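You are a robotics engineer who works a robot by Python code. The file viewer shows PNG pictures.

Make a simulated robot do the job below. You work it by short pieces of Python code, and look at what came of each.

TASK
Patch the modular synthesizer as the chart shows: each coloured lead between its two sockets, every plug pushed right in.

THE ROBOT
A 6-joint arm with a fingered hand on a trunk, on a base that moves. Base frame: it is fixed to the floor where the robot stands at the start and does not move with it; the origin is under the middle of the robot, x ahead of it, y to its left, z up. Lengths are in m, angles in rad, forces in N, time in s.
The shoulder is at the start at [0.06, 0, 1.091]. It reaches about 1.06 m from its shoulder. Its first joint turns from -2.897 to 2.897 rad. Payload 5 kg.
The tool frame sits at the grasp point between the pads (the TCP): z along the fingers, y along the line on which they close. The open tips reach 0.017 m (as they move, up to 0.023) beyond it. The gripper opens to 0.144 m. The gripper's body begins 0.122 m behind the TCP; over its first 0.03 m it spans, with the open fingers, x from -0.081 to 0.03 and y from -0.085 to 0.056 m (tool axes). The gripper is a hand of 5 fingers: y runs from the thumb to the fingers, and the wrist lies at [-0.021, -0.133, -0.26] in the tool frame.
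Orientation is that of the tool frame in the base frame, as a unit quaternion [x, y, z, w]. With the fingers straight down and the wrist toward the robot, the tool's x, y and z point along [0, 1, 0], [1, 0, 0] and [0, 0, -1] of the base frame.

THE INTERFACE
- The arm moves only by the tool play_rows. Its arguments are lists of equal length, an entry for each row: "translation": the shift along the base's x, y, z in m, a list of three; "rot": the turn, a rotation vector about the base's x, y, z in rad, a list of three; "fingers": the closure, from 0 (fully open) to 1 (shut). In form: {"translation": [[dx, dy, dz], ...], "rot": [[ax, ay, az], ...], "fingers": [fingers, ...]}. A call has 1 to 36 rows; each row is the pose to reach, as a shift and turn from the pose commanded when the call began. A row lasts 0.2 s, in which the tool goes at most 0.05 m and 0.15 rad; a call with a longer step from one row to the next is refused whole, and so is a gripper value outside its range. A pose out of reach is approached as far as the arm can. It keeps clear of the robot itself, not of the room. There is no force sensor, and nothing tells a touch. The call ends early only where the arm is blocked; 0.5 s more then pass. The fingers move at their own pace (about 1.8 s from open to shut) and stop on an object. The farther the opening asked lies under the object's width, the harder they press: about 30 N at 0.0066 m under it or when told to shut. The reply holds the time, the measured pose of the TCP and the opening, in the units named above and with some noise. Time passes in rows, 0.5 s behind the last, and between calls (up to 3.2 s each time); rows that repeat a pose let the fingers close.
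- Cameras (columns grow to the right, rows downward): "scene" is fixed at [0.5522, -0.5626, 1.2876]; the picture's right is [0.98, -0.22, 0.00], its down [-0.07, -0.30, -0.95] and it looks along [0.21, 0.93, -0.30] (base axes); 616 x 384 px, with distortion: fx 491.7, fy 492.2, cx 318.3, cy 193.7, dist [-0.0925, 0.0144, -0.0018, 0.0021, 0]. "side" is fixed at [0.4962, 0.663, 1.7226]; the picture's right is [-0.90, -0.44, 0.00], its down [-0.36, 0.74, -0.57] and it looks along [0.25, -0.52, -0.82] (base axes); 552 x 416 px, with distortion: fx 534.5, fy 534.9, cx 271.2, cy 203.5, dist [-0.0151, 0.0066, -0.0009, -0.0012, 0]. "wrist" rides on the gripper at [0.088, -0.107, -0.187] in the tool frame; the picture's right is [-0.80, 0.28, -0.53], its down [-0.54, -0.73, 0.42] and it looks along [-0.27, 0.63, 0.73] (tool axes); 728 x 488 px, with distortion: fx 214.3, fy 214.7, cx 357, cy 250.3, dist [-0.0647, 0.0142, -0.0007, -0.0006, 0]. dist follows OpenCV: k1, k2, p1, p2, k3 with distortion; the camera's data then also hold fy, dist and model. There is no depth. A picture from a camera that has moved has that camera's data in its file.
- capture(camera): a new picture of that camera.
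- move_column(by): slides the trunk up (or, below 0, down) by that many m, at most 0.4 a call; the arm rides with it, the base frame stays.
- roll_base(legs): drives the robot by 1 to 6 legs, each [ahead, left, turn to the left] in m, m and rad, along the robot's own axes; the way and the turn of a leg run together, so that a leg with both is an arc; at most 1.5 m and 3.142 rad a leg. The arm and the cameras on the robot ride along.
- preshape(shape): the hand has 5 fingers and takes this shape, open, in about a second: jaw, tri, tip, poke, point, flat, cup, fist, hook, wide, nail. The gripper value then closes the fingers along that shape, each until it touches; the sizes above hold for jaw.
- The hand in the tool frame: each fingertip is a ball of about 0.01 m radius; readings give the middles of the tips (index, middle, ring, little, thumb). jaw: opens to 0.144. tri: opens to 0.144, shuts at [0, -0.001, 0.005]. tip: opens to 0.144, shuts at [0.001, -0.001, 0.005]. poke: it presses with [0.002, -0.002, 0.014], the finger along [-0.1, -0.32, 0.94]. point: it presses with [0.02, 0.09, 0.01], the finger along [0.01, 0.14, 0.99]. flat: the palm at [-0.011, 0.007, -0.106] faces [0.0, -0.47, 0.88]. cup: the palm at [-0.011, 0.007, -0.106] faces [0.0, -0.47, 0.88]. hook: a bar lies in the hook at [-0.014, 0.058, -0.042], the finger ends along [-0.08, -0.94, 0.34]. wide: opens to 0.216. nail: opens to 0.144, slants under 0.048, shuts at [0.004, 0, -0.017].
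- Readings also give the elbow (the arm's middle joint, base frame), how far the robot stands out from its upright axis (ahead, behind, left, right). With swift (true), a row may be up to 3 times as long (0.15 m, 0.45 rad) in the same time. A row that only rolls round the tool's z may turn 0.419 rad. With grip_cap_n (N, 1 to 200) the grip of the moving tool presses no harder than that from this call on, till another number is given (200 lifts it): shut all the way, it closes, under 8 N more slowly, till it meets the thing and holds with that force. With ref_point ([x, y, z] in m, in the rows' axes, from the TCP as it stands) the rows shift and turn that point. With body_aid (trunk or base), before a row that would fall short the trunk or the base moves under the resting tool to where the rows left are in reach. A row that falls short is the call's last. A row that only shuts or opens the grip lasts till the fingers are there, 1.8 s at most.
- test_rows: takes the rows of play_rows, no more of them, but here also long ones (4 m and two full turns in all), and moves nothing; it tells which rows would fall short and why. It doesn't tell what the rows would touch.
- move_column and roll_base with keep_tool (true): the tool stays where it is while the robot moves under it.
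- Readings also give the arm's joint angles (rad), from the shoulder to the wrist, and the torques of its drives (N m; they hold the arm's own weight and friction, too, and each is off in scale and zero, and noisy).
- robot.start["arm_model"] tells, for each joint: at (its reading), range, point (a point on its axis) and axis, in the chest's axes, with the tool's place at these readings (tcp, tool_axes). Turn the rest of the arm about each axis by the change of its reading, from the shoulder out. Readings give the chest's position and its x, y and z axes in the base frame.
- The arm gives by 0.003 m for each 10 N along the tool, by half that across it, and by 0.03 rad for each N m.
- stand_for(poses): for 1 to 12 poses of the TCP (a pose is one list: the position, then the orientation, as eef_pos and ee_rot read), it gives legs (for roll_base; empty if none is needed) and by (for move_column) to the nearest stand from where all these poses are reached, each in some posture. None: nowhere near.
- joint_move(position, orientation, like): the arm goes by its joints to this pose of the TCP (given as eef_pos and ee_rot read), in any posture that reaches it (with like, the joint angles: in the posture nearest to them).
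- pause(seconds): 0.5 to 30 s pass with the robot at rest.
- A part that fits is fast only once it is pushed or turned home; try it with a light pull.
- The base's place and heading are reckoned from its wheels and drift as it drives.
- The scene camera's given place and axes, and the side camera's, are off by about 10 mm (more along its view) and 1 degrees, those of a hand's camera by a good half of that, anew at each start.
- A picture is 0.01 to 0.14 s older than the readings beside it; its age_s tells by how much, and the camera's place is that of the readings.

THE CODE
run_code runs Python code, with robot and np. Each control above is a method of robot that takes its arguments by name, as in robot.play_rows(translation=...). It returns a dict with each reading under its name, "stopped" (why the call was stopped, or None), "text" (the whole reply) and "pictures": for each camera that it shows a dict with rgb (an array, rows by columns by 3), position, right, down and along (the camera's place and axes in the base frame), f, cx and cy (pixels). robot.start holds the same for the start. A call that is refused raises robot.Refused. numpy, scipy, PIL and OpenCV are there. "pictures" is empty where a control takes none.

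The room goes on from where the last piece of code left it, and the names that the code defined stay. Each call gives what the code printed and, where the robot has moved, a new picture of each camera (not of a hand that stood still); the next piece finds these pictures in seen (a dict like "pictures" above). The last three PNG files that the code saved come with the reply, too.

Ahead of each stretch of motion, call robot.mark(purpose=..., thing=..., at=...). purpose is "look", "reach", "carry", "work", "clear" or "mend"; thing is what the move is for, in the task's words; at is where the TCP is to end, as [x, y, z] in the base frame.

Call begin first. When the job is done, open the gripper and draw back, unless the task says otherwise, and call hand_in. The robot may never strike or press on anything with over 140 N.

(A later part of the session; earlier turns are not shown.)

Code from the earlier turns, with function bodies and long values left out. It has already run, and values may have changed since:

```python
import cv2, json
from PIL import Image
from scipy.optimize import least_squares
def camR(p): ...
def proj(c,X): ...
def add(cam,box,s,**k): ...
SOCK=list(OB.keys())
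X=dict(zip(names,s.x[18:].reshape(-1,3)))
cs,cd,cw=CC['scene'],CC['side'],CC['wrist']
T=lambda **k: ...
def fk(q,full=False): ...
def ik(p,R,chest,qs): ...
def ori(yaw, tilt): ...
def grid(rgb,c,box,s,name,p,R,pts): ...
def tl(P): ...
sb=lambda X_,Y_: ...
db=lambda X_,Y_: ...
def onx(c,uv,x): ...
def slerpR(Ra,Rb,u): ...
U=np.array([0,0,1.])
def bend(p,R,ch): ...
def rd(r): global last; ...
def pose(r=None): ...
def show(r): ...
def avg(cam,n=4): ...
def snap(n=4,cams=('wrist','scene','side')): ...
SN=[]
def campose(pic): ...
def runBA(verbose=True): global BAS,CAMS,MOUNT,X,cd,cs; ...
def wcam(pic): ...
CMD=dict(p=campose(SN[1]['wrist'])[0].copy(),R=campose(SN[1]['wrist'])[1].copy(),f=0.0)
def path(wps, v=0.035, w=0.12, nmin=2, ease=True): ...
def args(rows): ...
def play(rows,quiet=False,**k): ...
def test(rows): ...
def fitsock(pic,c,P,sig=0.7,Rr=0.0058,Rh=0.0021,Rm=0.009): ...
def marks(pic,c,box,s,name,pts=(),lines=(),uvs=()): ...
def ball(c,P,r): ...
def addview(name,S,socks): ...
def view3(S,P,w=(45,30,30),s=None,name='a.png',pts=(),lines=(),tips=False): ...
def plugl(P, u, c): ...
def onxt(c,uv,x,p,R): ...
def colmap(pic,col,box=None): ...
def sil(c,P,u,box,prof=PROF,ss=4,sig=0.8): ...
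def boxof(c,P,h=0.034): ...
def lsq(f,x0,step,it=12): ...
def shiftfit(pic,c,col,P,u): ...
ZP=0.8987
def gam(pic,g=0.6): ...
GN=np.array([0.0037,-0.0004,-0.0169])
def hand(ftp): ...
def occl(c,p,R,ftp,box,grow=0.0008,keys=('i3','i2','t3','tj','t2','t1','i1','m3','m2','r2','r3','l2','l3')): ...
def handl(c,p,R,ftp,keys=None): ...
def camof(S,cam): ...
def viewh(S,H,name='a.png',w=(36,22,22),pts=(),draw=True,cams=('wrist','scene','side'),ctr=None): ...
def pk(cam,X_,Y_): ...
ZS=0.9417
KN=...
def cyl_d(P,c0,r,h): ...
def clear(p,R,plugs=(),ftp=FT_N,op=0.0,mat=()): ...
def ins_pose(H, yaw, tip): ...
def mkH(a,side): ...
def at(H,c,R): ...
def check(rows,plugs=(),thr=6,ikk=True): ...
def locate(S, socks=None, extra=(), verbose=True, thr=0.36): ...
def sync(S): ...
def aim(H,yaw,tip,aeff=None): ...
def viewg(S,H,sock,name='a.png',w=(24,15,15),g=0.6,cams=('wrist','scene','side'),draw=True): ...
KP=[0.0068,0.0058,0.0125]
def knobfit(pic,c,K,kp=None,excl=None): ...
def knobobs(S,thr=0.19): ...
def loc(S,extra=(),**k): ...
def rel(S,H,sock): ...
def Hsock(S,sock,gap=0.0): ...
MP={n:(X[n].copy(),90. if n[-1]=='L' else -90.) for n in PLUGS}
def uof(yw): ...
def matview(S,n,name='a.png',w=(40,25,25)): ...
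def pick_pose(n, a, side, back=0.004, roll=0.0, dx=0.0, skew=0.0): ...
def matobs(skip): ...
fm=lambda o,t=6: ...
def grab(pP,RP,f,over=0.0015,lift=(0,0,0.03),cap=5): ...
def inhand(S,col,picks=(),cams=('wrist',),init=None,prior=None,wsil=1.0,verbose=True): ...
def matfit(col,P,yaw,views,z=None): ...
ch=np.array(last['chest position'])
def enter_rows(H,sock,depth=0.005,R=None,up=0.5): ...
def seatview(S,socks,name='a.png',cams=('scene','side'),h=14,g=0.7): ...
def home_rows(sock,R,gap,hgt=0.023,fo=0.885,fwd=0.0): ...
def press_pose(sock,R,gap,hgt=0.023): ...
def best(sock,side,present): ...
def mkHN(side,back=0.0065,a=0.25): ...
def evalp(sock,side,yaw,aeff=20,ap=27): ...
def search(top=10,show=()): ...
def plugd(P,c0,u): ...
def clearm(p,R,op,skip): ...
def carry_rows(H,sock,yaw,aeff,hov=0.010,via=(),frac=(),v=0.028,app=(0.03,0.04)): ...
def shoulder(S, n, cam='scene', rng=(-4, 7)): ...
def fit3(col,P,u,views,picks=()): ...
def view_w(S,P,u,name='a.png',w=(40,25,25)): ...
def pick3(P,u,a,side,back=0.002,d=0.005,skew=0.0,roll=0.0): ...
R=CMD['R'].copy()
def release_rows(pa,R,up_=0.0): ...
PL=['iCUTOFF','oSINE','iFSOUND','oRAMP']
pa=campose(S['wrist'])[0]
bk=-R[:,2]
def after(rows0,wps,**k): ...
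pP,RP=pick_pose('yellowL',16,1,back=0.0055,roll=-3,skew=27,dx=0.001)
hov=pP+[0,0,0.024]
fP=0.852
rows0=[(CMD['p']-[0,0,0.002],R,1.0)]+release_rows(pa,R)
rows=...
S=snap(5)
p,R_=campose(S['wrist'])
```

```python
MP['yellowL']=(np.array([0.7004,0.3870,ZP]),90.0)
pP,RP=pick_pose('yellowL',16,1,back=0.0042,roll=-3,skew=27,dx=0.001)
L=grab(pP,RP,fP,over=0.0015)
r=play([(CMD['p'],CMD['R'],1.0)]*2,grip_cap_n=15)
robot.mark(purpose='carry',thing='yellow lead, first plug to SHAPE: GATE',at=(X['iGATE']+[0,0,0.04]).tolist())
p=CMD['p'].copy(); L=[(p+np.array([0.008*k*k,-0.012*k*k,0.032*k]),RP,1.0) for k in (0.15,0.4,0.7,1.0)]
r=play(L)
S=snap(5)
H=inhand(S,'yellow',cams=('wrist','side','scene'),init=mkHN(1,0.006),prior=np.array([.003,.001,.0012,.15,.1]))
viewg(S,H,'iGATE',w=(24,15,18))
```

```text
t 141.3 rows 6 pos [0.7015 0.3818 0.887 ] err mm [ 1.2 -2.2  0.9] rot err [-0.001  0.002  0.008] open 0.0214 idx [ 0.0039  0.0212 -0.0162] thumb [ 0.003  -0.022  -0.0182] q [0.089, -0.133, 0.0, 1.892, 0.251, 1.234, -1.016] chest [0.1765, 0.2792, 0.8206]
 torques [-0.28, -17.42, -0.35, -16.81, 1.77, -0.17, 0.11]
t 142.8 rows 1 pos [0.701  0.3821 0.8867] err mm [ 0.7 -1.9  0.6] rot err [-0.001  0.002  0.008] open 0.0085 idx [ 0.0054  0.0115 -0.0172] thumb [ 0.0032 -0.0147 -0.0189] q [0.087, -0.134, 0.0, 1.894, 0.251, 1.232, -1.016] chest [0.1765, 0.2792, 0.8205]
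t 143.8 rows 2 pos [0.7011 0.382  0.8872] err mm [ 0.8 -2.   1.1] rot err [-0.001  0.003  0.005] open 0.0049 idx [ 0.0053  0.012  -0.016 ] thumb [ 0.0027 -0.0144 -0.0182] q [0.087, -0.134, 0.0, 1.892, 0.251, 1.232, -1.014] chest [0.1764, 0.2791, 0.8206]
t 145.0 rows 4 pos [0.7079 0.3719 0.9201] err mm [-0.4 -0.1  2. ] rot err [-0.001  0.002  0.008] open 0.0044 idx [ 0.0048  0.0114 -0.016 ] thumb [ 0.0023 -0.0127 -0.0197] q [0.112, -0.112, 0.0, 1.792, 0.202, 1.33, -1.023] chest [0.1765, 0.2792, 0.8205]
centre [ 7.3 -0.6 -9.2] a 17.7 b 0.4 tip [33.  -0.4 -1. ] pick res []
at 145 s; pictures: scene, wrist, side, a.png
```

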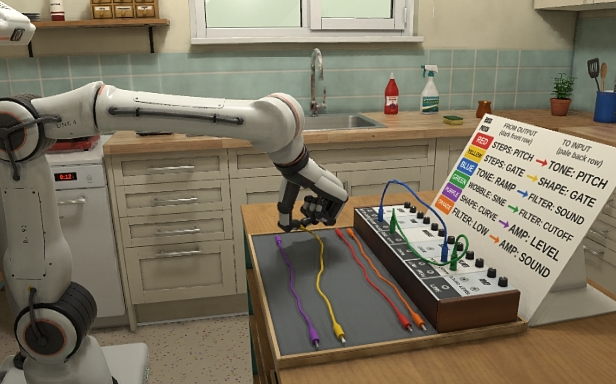

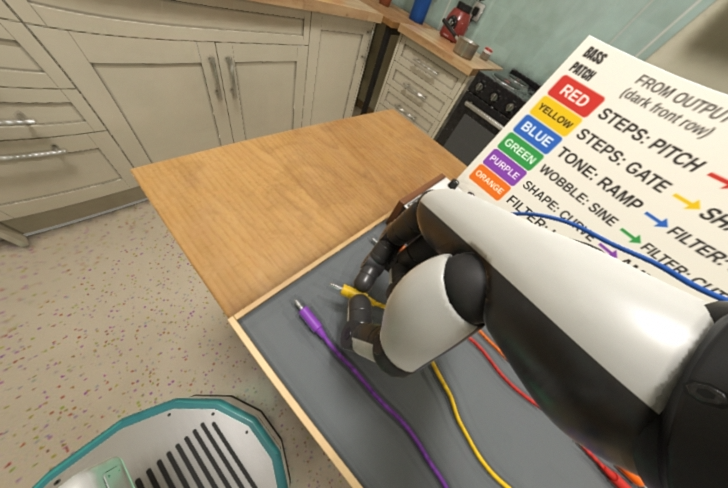

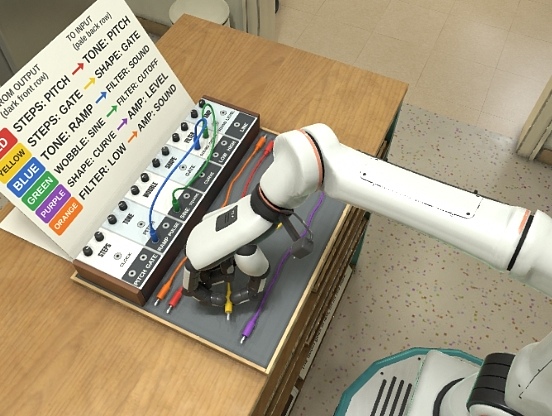

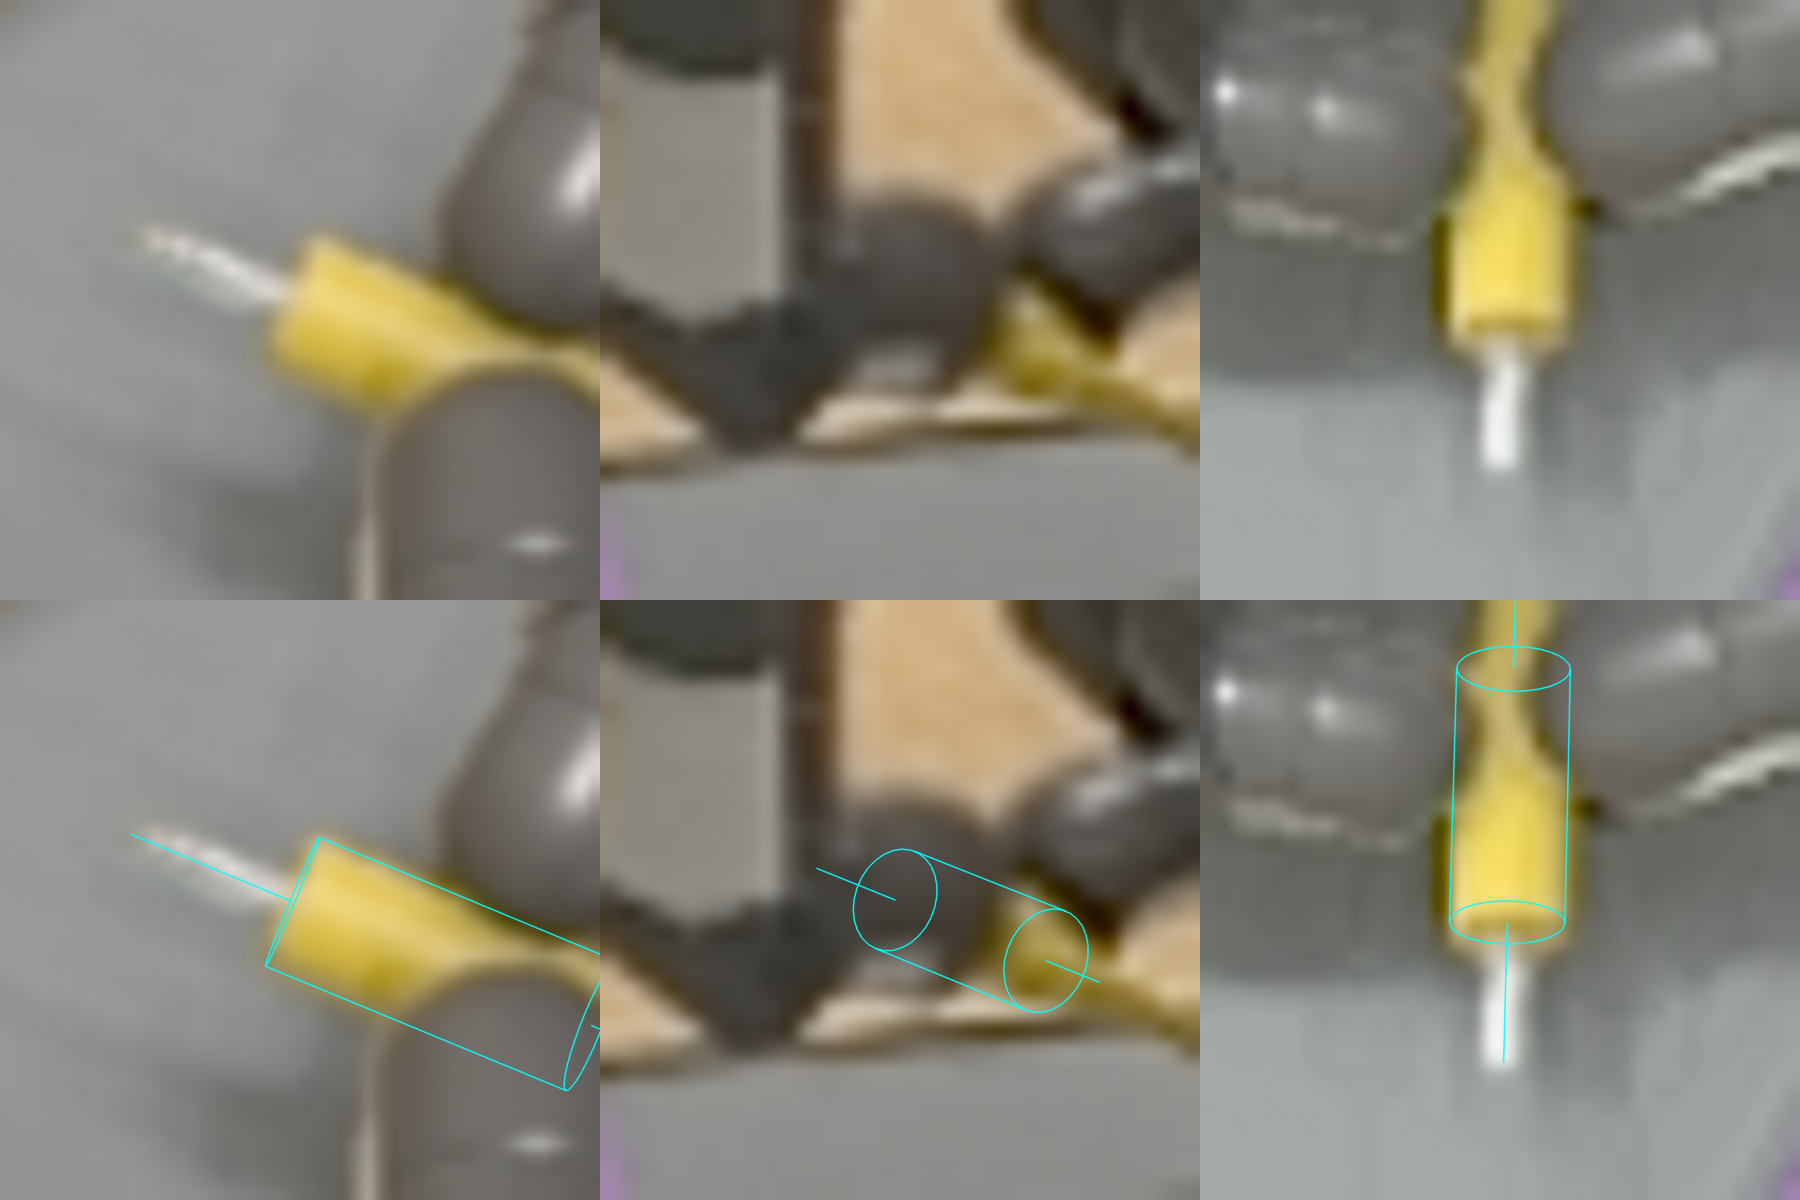

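```python
from scipy.ndimage import distance_transform_edt, map_coordinates
from scipy.interpolate import CubicSpline
def cordfit(col,init,views,L=0.335,N=28,ends=(True,True),thr=0.35):
    init=np.array(init,float); s=np.r_[0,np.cumsum(np.linalg.norm(np.diff(init,axis=0),axis=1))]
    P0=CubicSpline(s,init,bc_type='natural')(np.linspace(0,s[-1],N)); D=[]
    for pic,c in views:
        m=colmap(pic,col)>thr; d=distance_transform_edt(~m)-0.5*distance_transform_edt(m).clip(0,2)+1.0; D.append((c,cv2.GaussianBlur(d.astype(np.float32),(0,0),0.8)))
    def f(x,cap):
        P=x.reshape(-1,3); o=[]; Q=np.r_[P,(P[1:]+P[:-1])/2]
        for c,d in D:
            uv=proj(c,Q); v=map_coordinates(d,[uv[:,1],uv[:,0]],order=1,mode='nearest'); o.append(cap*np.tanh(v/cap))
        l=np.linalg.norm(np.diff(P,axis=0),axis=1); o.append((l-l.mean())/0.0007); o.append([(l.sum()-L)/0.01])
        o.append(np.diff(P,2,axis=0).ravel()/0.003); o.append(np.diff(P,3,axis=0).ravel()/0.002)
        o.append((P[0]-init[0])/0.0005); o.append((P[-1]-init[-1])/0.0005)
        if ends[0]: o.append((P[1]-P[0])[:2]/0.002)
        if ends[1]: o.append((P[-2]-P[-1])[:2]/0.002)
        return np.concatenate(o)
    x=P0.ravel()
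    for cap in (15,5,2.5): x=least_squares(f,x,args=(cap,),diff_step=1e-4,max_nfev=40,x_scale=1e-3).x
    P=x.reshape(-1,3); print(col,'len',np.linalg.norm(np.diff(P,axis=0),axis=1).sum().round(3)); return P
top=lambda n:X[n]+[0,0,0.035]
Sx=SN[-2]; vw=[(Sx['scene'],cs),(Sx['side'],cd)]
CORD={}
CORD['blue']=cordfit('blue',[top('iFSOUND'),(0.908,0.125,1.0),(0.9,0.16,1.03),(0.88,0.25,1.04),(0.872,0.32,1.03),(0.87,0.332,1.0),top('oRAMP')],vw,L=0.31)
CORD['green']=cordfit('green',[top('iCUTOFF'),(0.912,0.08,1.0),(0.912,0.055,0.995),(0.905,0.07,0.965),(0.89,0.13,0.95),(0.88,0.19,0.965),(0.875,0.235,0.995),(0.872,0.255,0.995),top('oSINE')],vw,L=0.31)
for k in CORD: print(k,np.round((CORD[k][::2]-[0,0,ZS])*1e3).astype(int).tolist())
a_=marks(Sx['scene'],cs,(350,165,490,285),6,None,lines=list(CORD.values())); b_=marks(Sx['side'],cd,(120,85,260,265),4,None,lines=list(CORD.values()))
Image.fromarray(np.concatenate([a_,b_],1)).save('a.png')
for yaw in (20,24,28,32,36,70,80,90):
    for ae in (20,23):
        p_,R_=aim(H,yaw,X['iGATE']-[0,0,0.0155],ae); q,e=ik(p_,R_,ch,[-0.1,0.2,0,1.7,-1.9,0.8 if yaw<50 else -0.8,0.1])
        print(yaw,ae,q.round(2),round(e,4),fm(clear(p_,R_,PL,op=0.002),10))
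```

```text
blue len 0.326
green len 0.309
blue [[911, 123, 35], [907, 119, 59], [896, 120, 80], [881, 129, 96], [868, 145, 108], [860, 166, 118], [856, 189, 121], [856, 212, 118], [860, 235, 112], [865, 258, 106], [869, 280, 98], [872, 301, 86], [873, 318, 69], [872, 330, 47]]
green [[911, 90, 35], [915, 85, 57], [917, 66, 61], [910, 58, 43], [900, 69, 25], [892, 87, 12], [884, 108, 5], [877, 130, 3], [871, 152, 7], [866, 173, 16], [862, 192, 28], [858, 212, 39], [860, 234, 44], [868, 254, 42]]
20 20 [-0.14  0.11  0.    1.8  -1.75  0.76  0.21] 0.0 {'case': (6.6, 'i2'), 'knob': (-1.3, 'i1'), 'oSINE': (6.2, 'palmA')}
20 23 [-0.12  0.11  0.    1.78 -1.64  0.72  0.15] 0.0 {'case': (7.1, 'i2'), 'knob': (0.6, 'i1'), 'oSINE': (7.6, 'palmA')}
24 20 [-0.11  0.08  0.    1.84 -1.76  0.65  0.26] 0.0 {'case': (6.6, 'i2'), 'knob': (0.6, 'i1'), 'oSINE': (3.8, 'palmA')}
24 23 [-0.09  0.08  0.    1.81 -1.64  0.62  0.18] 0.0 {'case': (7.1, 'i2'), 'knob': (1.7, 'i1'), 'oSINE': (5.4, 'palmA')}
28 20 [-0.08  0.05  0.    1.88 -1.79  0.54  0.3 ] 0.0 {'case': (6.6, 'i2'), 'knob': (3.7, 'i2'), 'oSINE': (-0.2, 'palmA')}
28 23 [-0.06  0.05  0.    1.85 -1.63  0.5   0.2 ] 0.0 {'case': (7.1, 'i2'), 'knob': (4.1, 'i2'), 'oSINE': (1.7, 'palmA')}
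32 20 [-0.04  0.02  0.    1.91 -1.82  0.43  0.37] 0.0 {'case': (6.6, 'i2'), 'knob': (6.9, 'i2'), 'oSINE': (-3.4, 'palmA')}
32 23 [-0.03  0.02  0.    1.88 -1.63  0.39  0.22] 0.0 {'case': (7.1, 'i2'), 'knob': (6.9, 'i2'), 'oSINE': (-1.3, 'palmA')}
36 20 [-0.01 -0.    0.    1.93 -1.9   0.31  0.47] 0.0 {'case': (6.6, 'i2'), 'oSINE': (-4.4, 'palmA')}
36 23 [ 0.01  0.    0.    1.9  -1.64  0.27  0.25] 0.0 {'case': (7.1, 'i2'), 'knob': (9.8, 'i2'), 'oSINE': (-2.3, 'palmA')}
70 20 [ 0.34  0.02  0.    1.91 -1.37 -0.74  0.18] 0.0 {'case': (6.6, 'i2'), 'oSINE': (1.8, 'i1')}
70 23 [ 0.34  0.03  0.    1.87 -1.48 -0.74  0.32] 0.0 {'case': (7.1, 'i2'), 'oSINE': (3.7, 'i1')}
80 20 [ 0.42  0.09  0.    1.82 -1.38 -1.02  0.26] 0.0 {'case': (6.6, 'i2'), 'oSINE': (8.7, 'i1'), 'iFSOUND': (7.3, 'tj')}
80 23 [ 0.42  0.11  0.    1.78 -1.46 -1.02  0.37] 0.0 {'case': (7.1, 'i2'), 'oSINE': (9.4, 'i1'), 'iFSOUND': (5.3, 'tj')}
90 20 [ 0.48  0.19  0.    1.7  -1.37 -1.29  0.34] 0.0 {'case': (6.6, 'i2'), 'iFSOUND': (-1.4, 'tj')}
90 23 [ 0.47  0.2   0.    1.66 -1.43 -1.29  0.43] 0.0 {'case': (7.1, 'i2'), 'iFSOUND': (-3.3, 'tj')}
at 145 s; pictures: a.png
```

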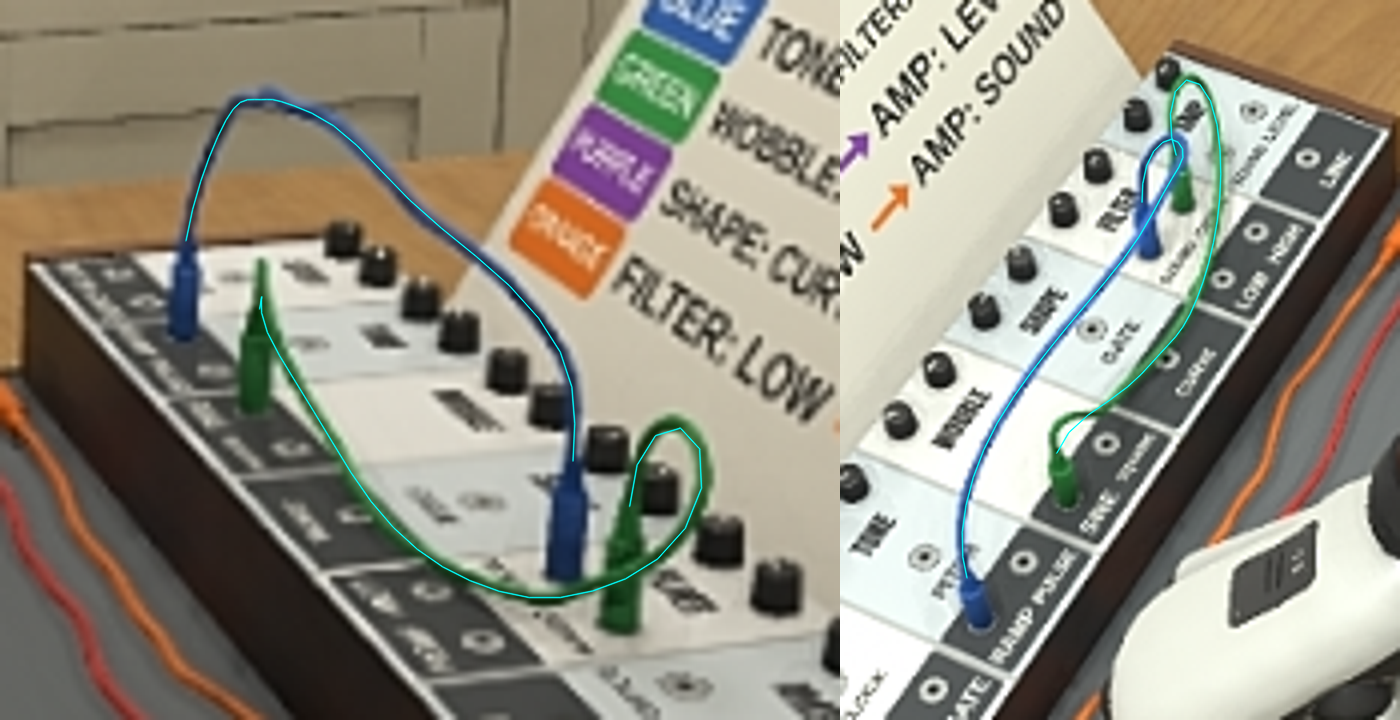

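```python
pF,RF=aim(H,27,X['iGATE']+[0,0,0.009],22.5); R0=CMD['R']
rows=path([((0.755,0.28,0.985),slerpR(R0,RF,0.5),1.0),(pF+[-0.065,0.012,0.034],RF,1.0),(pF+[-0.012,0.002,0.022],RF,1.0),(pF,RF,1.0)],v=[0.028,0.028,0.018,0.012],w=0.12)
check(rows,PL); test(rows)
r=play(rows); print(r['joint torques'])
S=snap(6); locate(S,extra=knobobs(S))
rel(S,H,'iGATE')
viewg(S,H,'iGATE',w=(24,17,15))
```

```text
rows 20 near {}
q end [-0.07  0.04  1.8  -1.54  0.54  0.08  0.  ] min|q6| 0.54 max step [0.03 0.05 0.05 0.23 0.08 0.18] ikerr 0.0
every row is in reach
fingertips at the last pose, as now bent (base frame): [[0.921, 0.183, 0.983], [0.883, 0.226, 1.025], [0.881, 0.225, 1.051], [0.88, 0.225, 1.068], [0.899, 0.174, 0.987]]
t 149.4 rows 20 pos [0.9202 0.1626 0.98  ] err mm [ 2.5 -1.6 -0.8] rot err [-0.002  0.007 -0.001] open 0.0016 idx [ 0.0048  0.0114 -0.016 ] thumb [ 0.0032 -0.0133 -0.0181] q [-0.065, 0.045, 0.0, 1.791, -1.524, 0.545, 0.054] chest [0.1768, 0.2792, 0.8205]
[0.59, -23.03, -0.31, -19.45, -1.36, -0.62, 0.26]
locate [ 0.3  1.1 -0.7  0.   0.4  0.3] {'k6': [-0.1, -0.1]}
tip-socket [ 1.88 -0.19  9.54] lean deg [-2.5  4.1] hand-cmd [ 2.1 -0.1  0.5]
at 150 s; pictures: scene, wrist, side, a.png
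```

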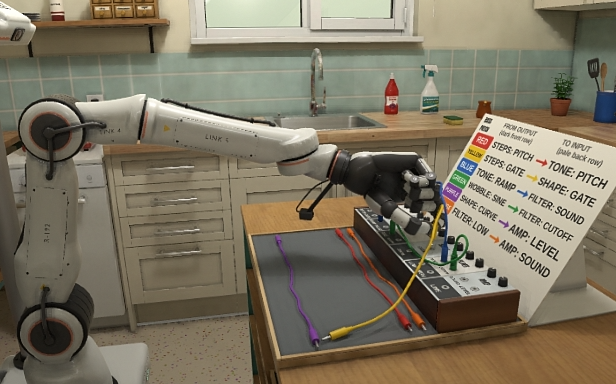

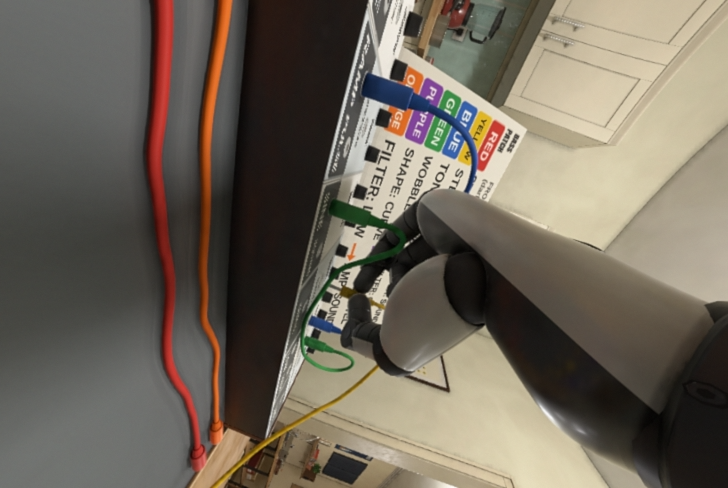

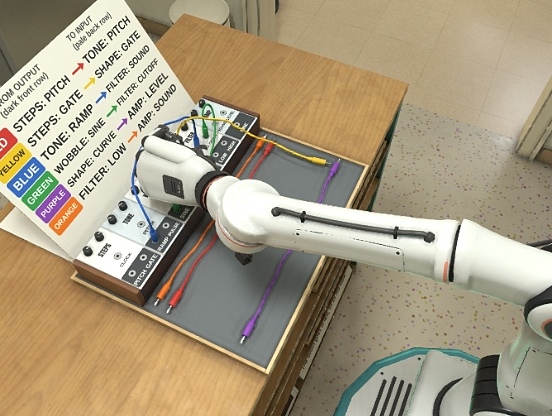

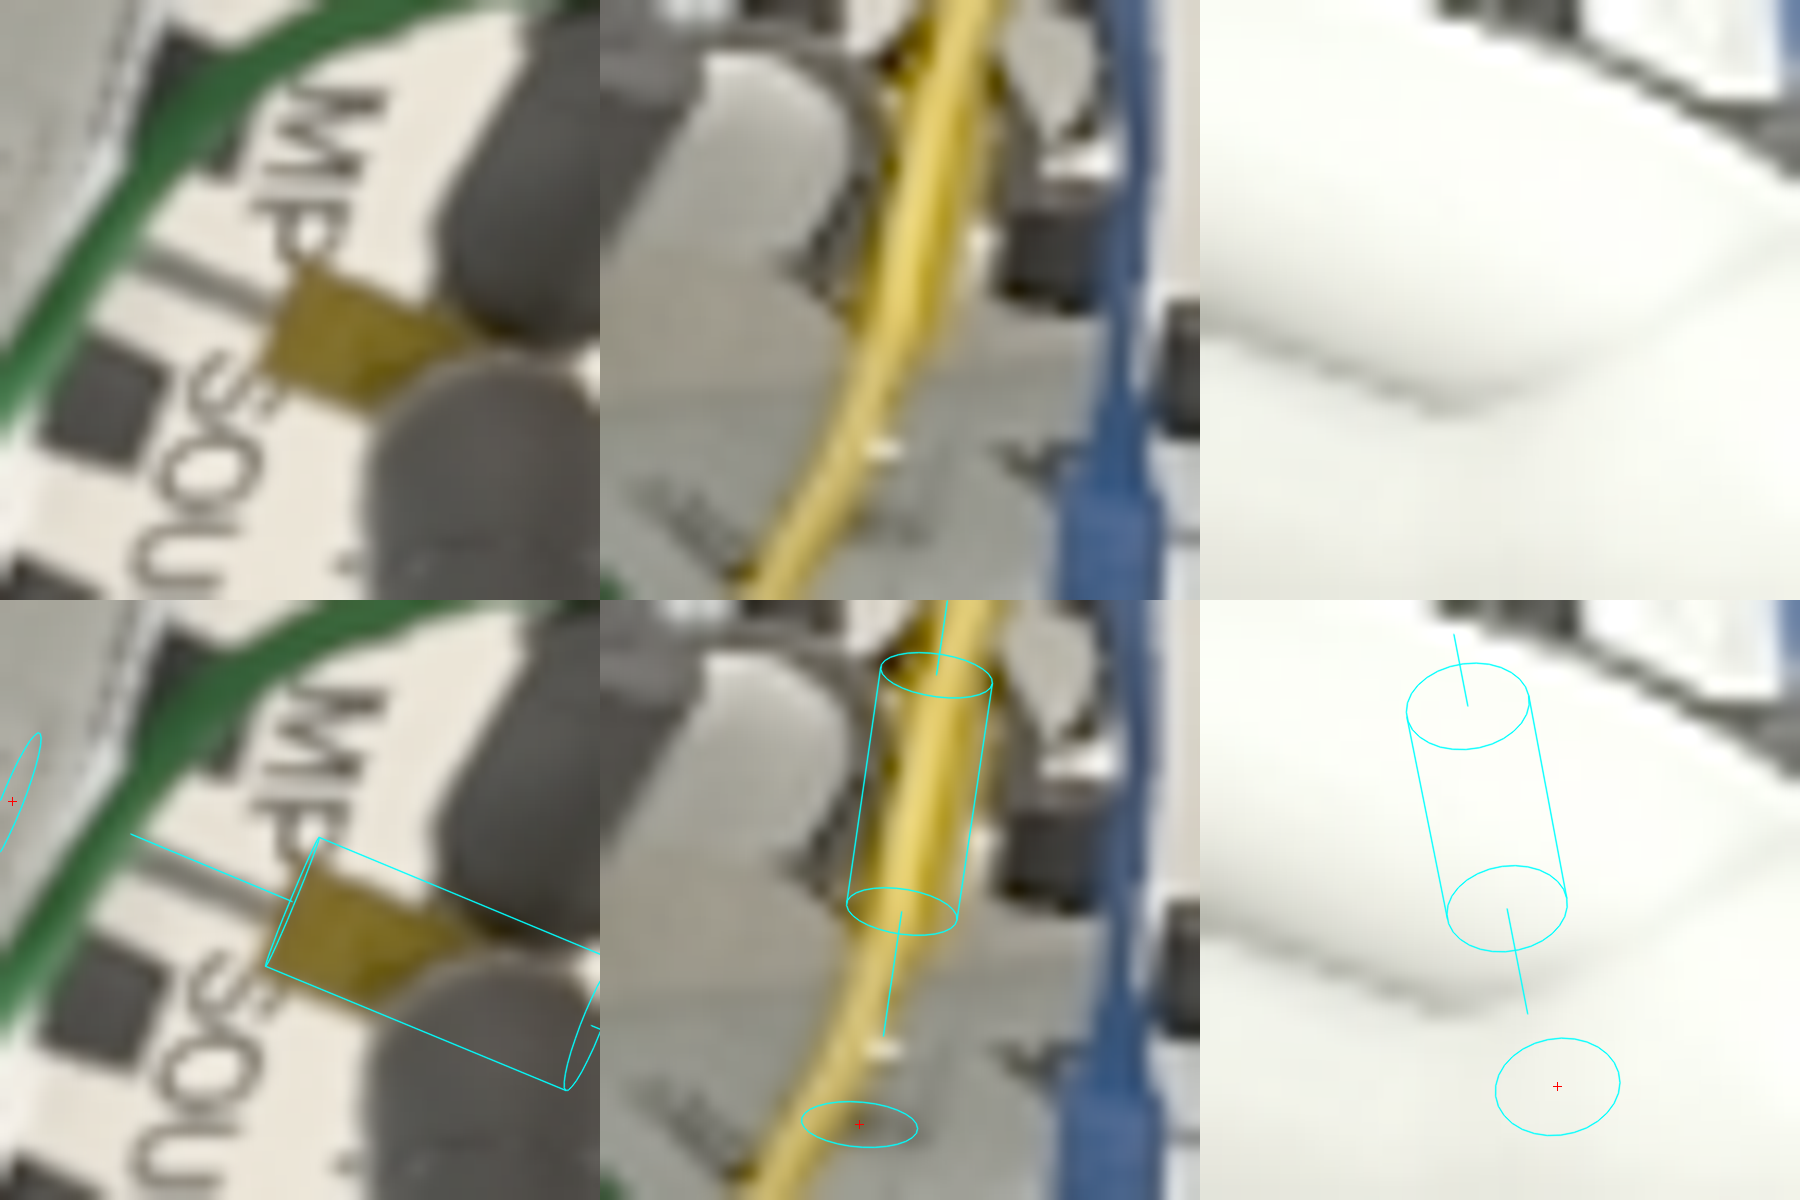

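```python
print(KP)
def overlay(S,box,s,name='b.png',plugs=()):
    c=camof(S,'wrist'); t=np.linspace(0,2*np.pi,30); ci=np.c_[np.cos(t),np.sin(t),0*t]; L=[]
    for K in KN:
        if (K-c['t'])@c['R'][:,2]>0.05: L+=[K+ci*KP[0],K+ci*KP[1]+[0,0,KP[2]]]
    for n in SOCK:
        if (X[n]-c['t'])@c['R'][:,2]>0.05:
            L+=[X[n]+ci*0.0058]
            if n in plugs: L+=plugl(X[n]+[0,0,.013],-U,c)[:4]
    marks(dict(rgb=gam(S['wrist'],0.7)),c,box,s,name,lines=L)
for thr in (0.19,0.3,0.45):
    locate(S,extra=knobobs(S,thr)); rel(S,H,'iGATE')
overlay(S,(290,110,420,370),5,plugs=PL)
```

```text
[0.0068, 0.0058, 0.0125]
locate [ 0.3  1.1 -0.7  0.   0.4  0.3] {'k6': [-0.1, -0.1]}
tip-socket [ 1.88 -0.19  9.54] lean deg [-2.5  4.1] hand-cmd [ 2.1 -0.1  0.5]
locate [-0.2  1.4 -0.8 -5.8  0.7  3.8] {'k1': [0.3, -0.2], 'k2': [-0.5, 0.2], 'k3': [-0.3, -0.0], 'k4': [0.0, -0.0], 'k6': [0.2, -0.0]}
tip-socket [ 1.34 -0.08  9.36] lean deg [-2.5  3.8] hand-cmd [1.6 0.2 0.4]
locate [-0.2  1.4 -0.8 -5.8  0.7  3.8] {'k1': [0.3, -0.2], 'k2': [-0.5, 0.2], 'k3': [-0.3, -0.0], 'k4': [0.0, -0.0], 'k6': [0.2, -0.0]}
tip-socket [ 1.34 -0.08  9.36] lean deg [-2.5  3.8] hand-cmd [1.6 0.2 0.4]
at 150 s; pictures: b.png
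```

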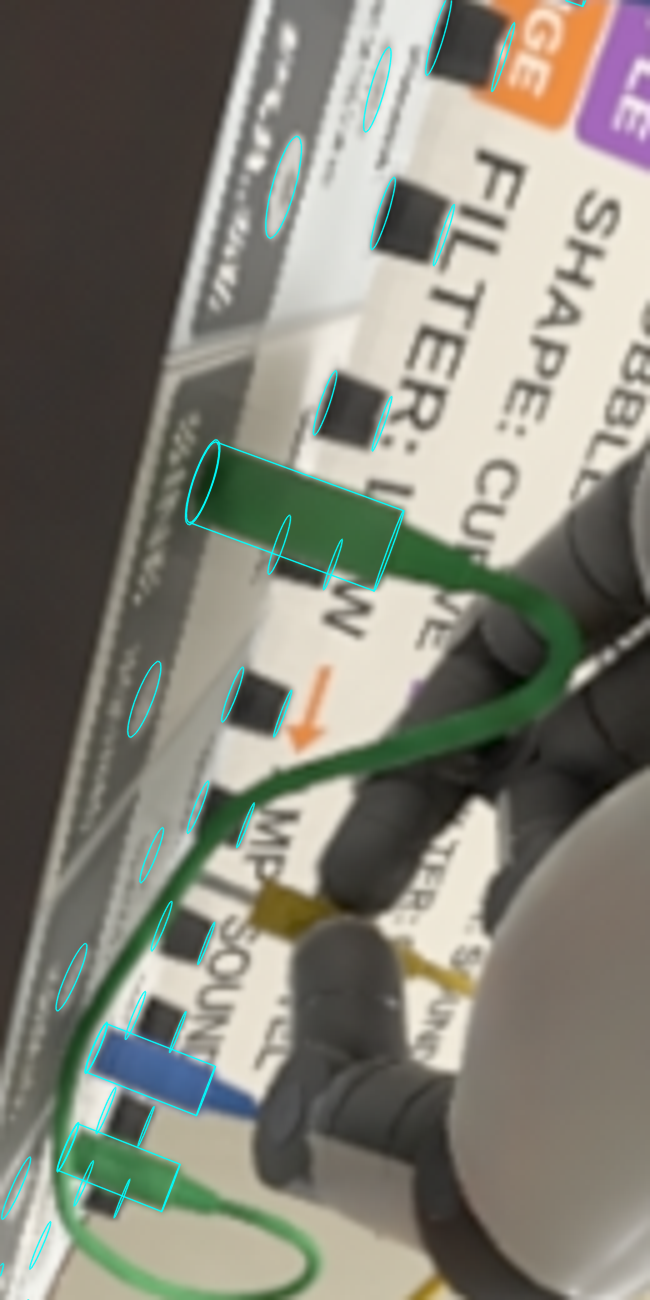

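```python
picks=[('wrist',.026,pk('wrist',142,260),0.35),('wrist',.013,pk('wrist',285,320),0.25),('scene',.0265,pk('scene',882,450),0.5)]
H=inhand(S,'yellow',cams=('wrist',),init=(H[0]+[0,-0.0008,0.0006],H[1]),picks=picks,wsil=0.3,prior=np.array([.003,.001,.0012,.12,.1])); rel(S,H,'iGATE')
viewg(S,H,'iGATE',w=(24,17,15),cams=('wrist','scene'),name='b.png')
```

```text
centre [ 6.7 -1.7 -8. ] a 18.3 b 0.5 tip [32.3 -1.4  0.4] pick res [[-0.4, -0.1], [0.1, 0.0], [0.1, -0.6]]
tip-socket [ 1.19 -1.96  9.47] lean deg [-2.1  3.3] hand-cmd [1.6 0.2 0.4]
at 150 s; pictures: b.png
```

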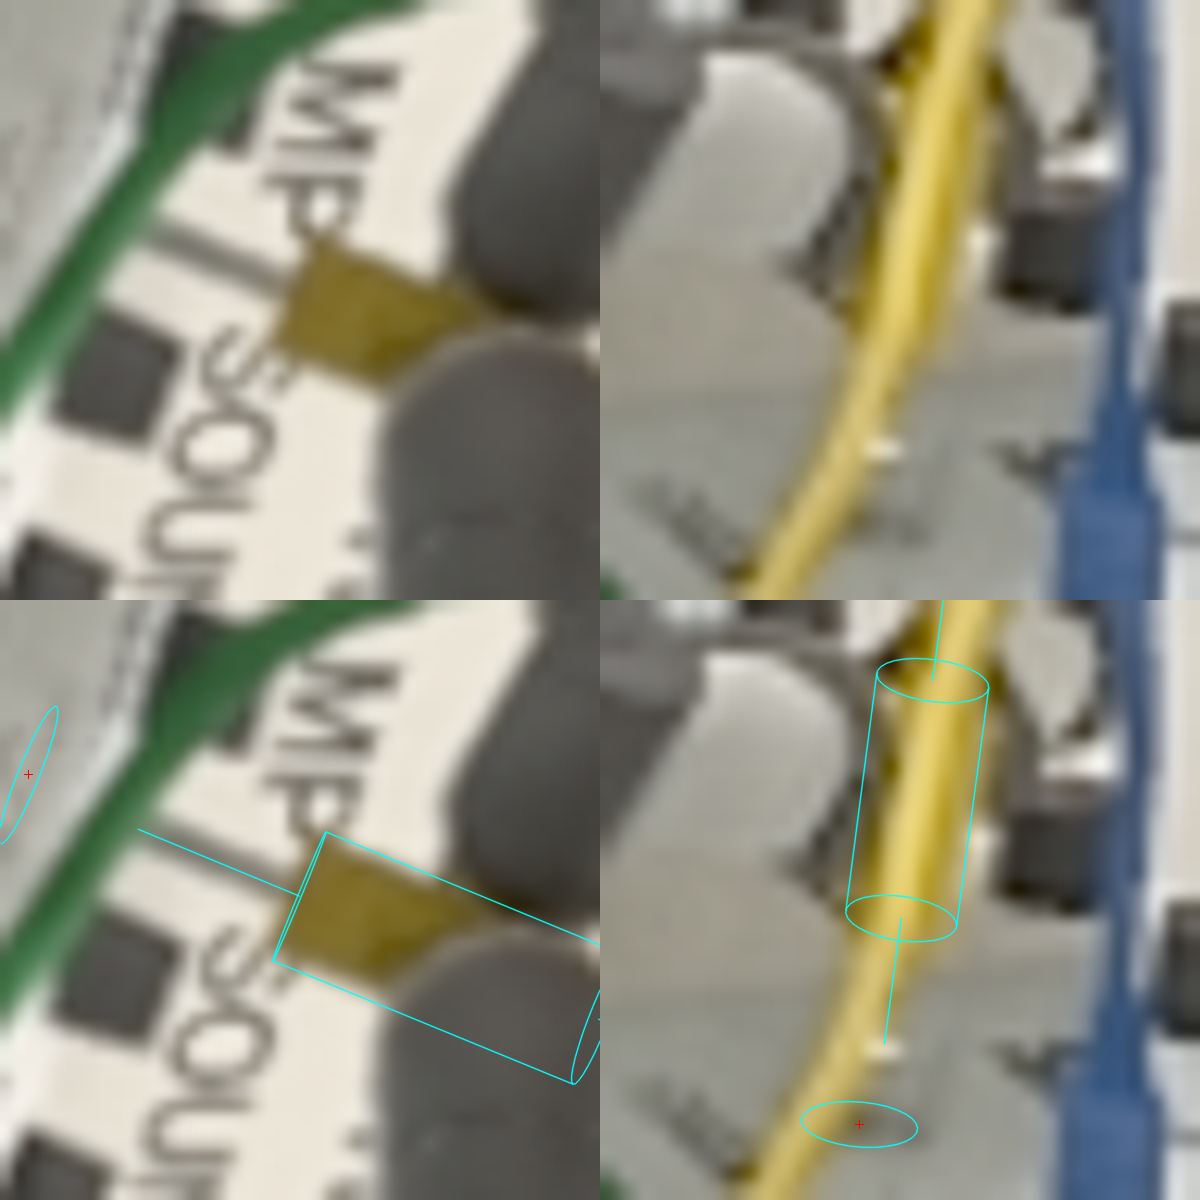

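```python
raw=np.array(S['wrist']['orig']['position']); COR=np.array(S['wrist']['position'])-raw
def corr(S):
    # located minus reported TCP position
    pic=S['wrist']; a=campose(pic)[0]; q=dict(pic); q.update(pic['orig']); return a-campose(q)[0]
COR=corr(S)
sync(S); R=CMD['R'].copy()
rows,upr=enter_rows(H,'iGATE',depth=0.005)
rows+=[(upr-[0,0,0.0075],R,1)]
robot.mark(purpose='work',thing='yellow plug into SHAPE: GATE',at=(upr-[0,0,0.014]).tolist())
r=play(rows); print(r['joint torques'])
S=snap(6); print('hand-cmd',((campose(S['wrist'])[0]+COR-CMD['p'])*1e3).round(1)); locate(S,extra=knobobs(S,0.3)); rel(S,H,'iGATE')
viewg(S,Hsock(S,'iGATE',0.008),'iGATE',w=(24,17,15),cams=('wrist','scene'))
```

```text
t 151.2 rows 6 pos [0.9165 0.167  0.9661] err mm [-0.6 -0.9  1.9] rot err [ 0.008 -0.001 -0.004] open 0.0006 idx [ 0.0057  0.0111 -0.0152] thumb [ 0.0034 -0.0132 -0.0172] q [-0.072, 0.045, 0.0, 1.829, -1.602, 0.545, 0.141] chest [0.1768, 0.2792, 0.8206]
[0.39, -21.17, -0.5, -17.66, -0.88, -0.02, 0.33]
hand-cmd [-0.8 -0.5 -0.7]
locate [-0.5  1.4  0.8 -3.2 -0.5  3.1] {'k0': [-0.3, -0.1], 'k1': [0.3, -0.2], 'k2': [-0.1, 0.1], 'k3': [-0.1, 0.1], 'k4': [0.5, 0.0]}
tip-socket [-2.01  1.18 -6.57] lean deg [-1.9  3.6] hand-cmd [-1.1 -0.5  0.9]
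at 151 s; pictures: scene, wrist, side, a.png
```

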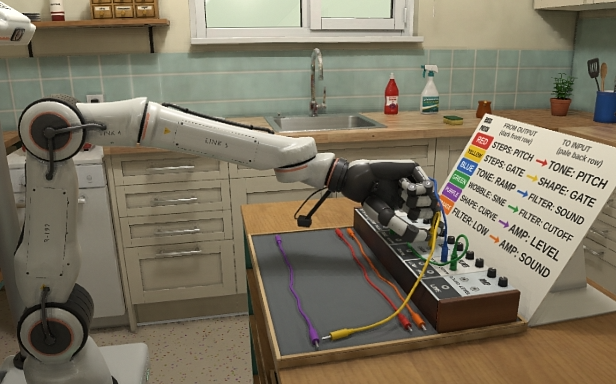

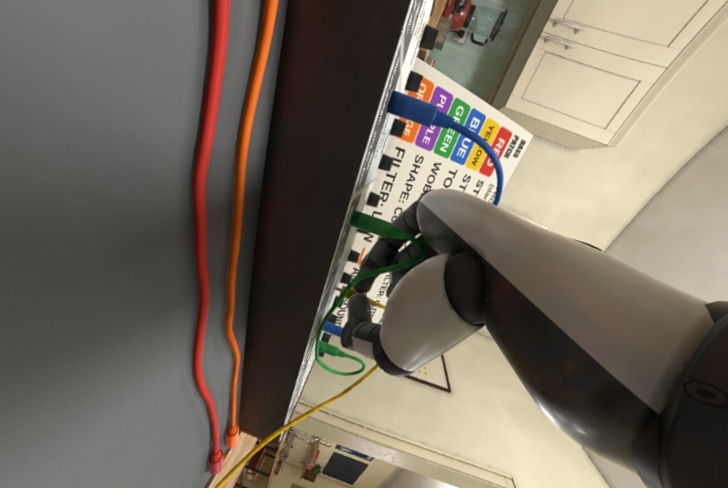

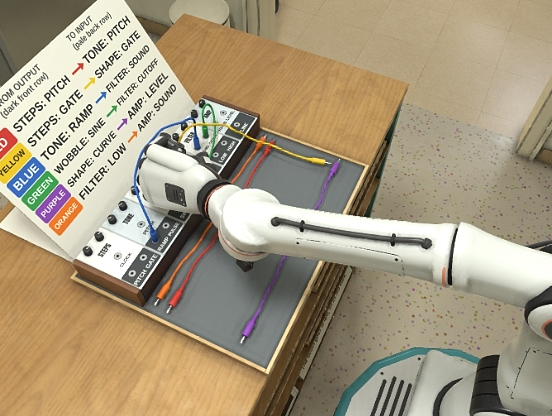

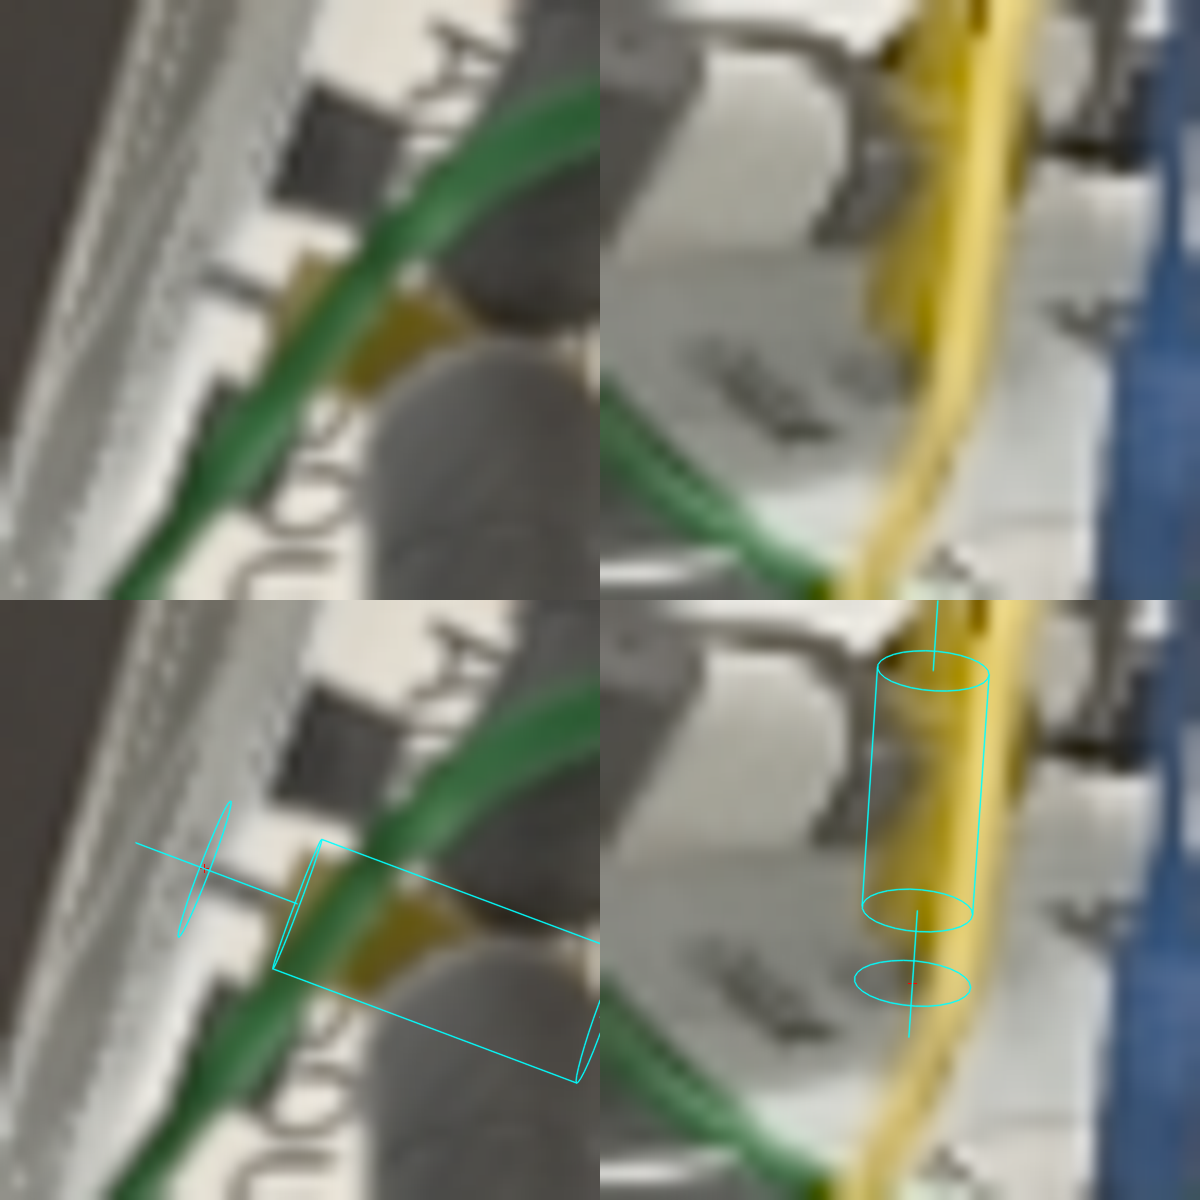

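```python
o_=np.array([-0.0005,0.0005,0])
rows=[(upr+o_-[0,0,d],R,1) for i,d in enumerate((0.010,0.014,0.018,0.021,0.023))]
r=play(rows,grip_cap_n=20); print(r['joint torques'])
S=snap(8); pa=campose(S['wrist'])[0]+COR; print('hand-seat',((pa-upr+[0,0,0.014])*1e3).round(1))
print(shoulder(S,'iGATE'),fm(clear(pa,R,PL,op=0.002),8))
seatview(S,['iGATE','iFSOUND'],'b.png',cams=('scene',))
locate(S,extra=knobobs(S,0.3)); viewg(S,Hsock(S,'iGATE'),'iGATE',w=(30,17,15),cams=('wrist','scene'))
```

```text
t 152.5 rows 5 pos [0.9156 0.1689 0.9525] err mm [-1.   0.5  3.8] rot err [ 0.007 -0.005 -0.004] open 0.0 idx [ 0.0036  0.0112 -0.0134] thumb [-0.0003 -0.0114 -0.0167] q [-0.075, 0.052, 0.0, 1.854, -1.67, 0.545, 0.222] chest [0.1765, 0.2792, 0.8206]
[0.44, -17.37, -0.63, -13.33, -0.21, 0.26, 0.6]
hand-seat [-1.8  0.8 -6.3]
(0.0, 16.2) {'case': (1.8, 'i2'), 'knob': (3.0, 'i2'), 'oSINE': (1.8, 'palmA')}
locate [-0.6  1.7  0.  -0.2  0.   2.4] {'k0': [-0.1, 0.1], 'k1': [0.3, -0.4], 'k2': [-0.1, 0.1], 'k3': [0.0, 0.1]}
at 152 s; pictures: scene, wrist, side, b.png, a.png
```

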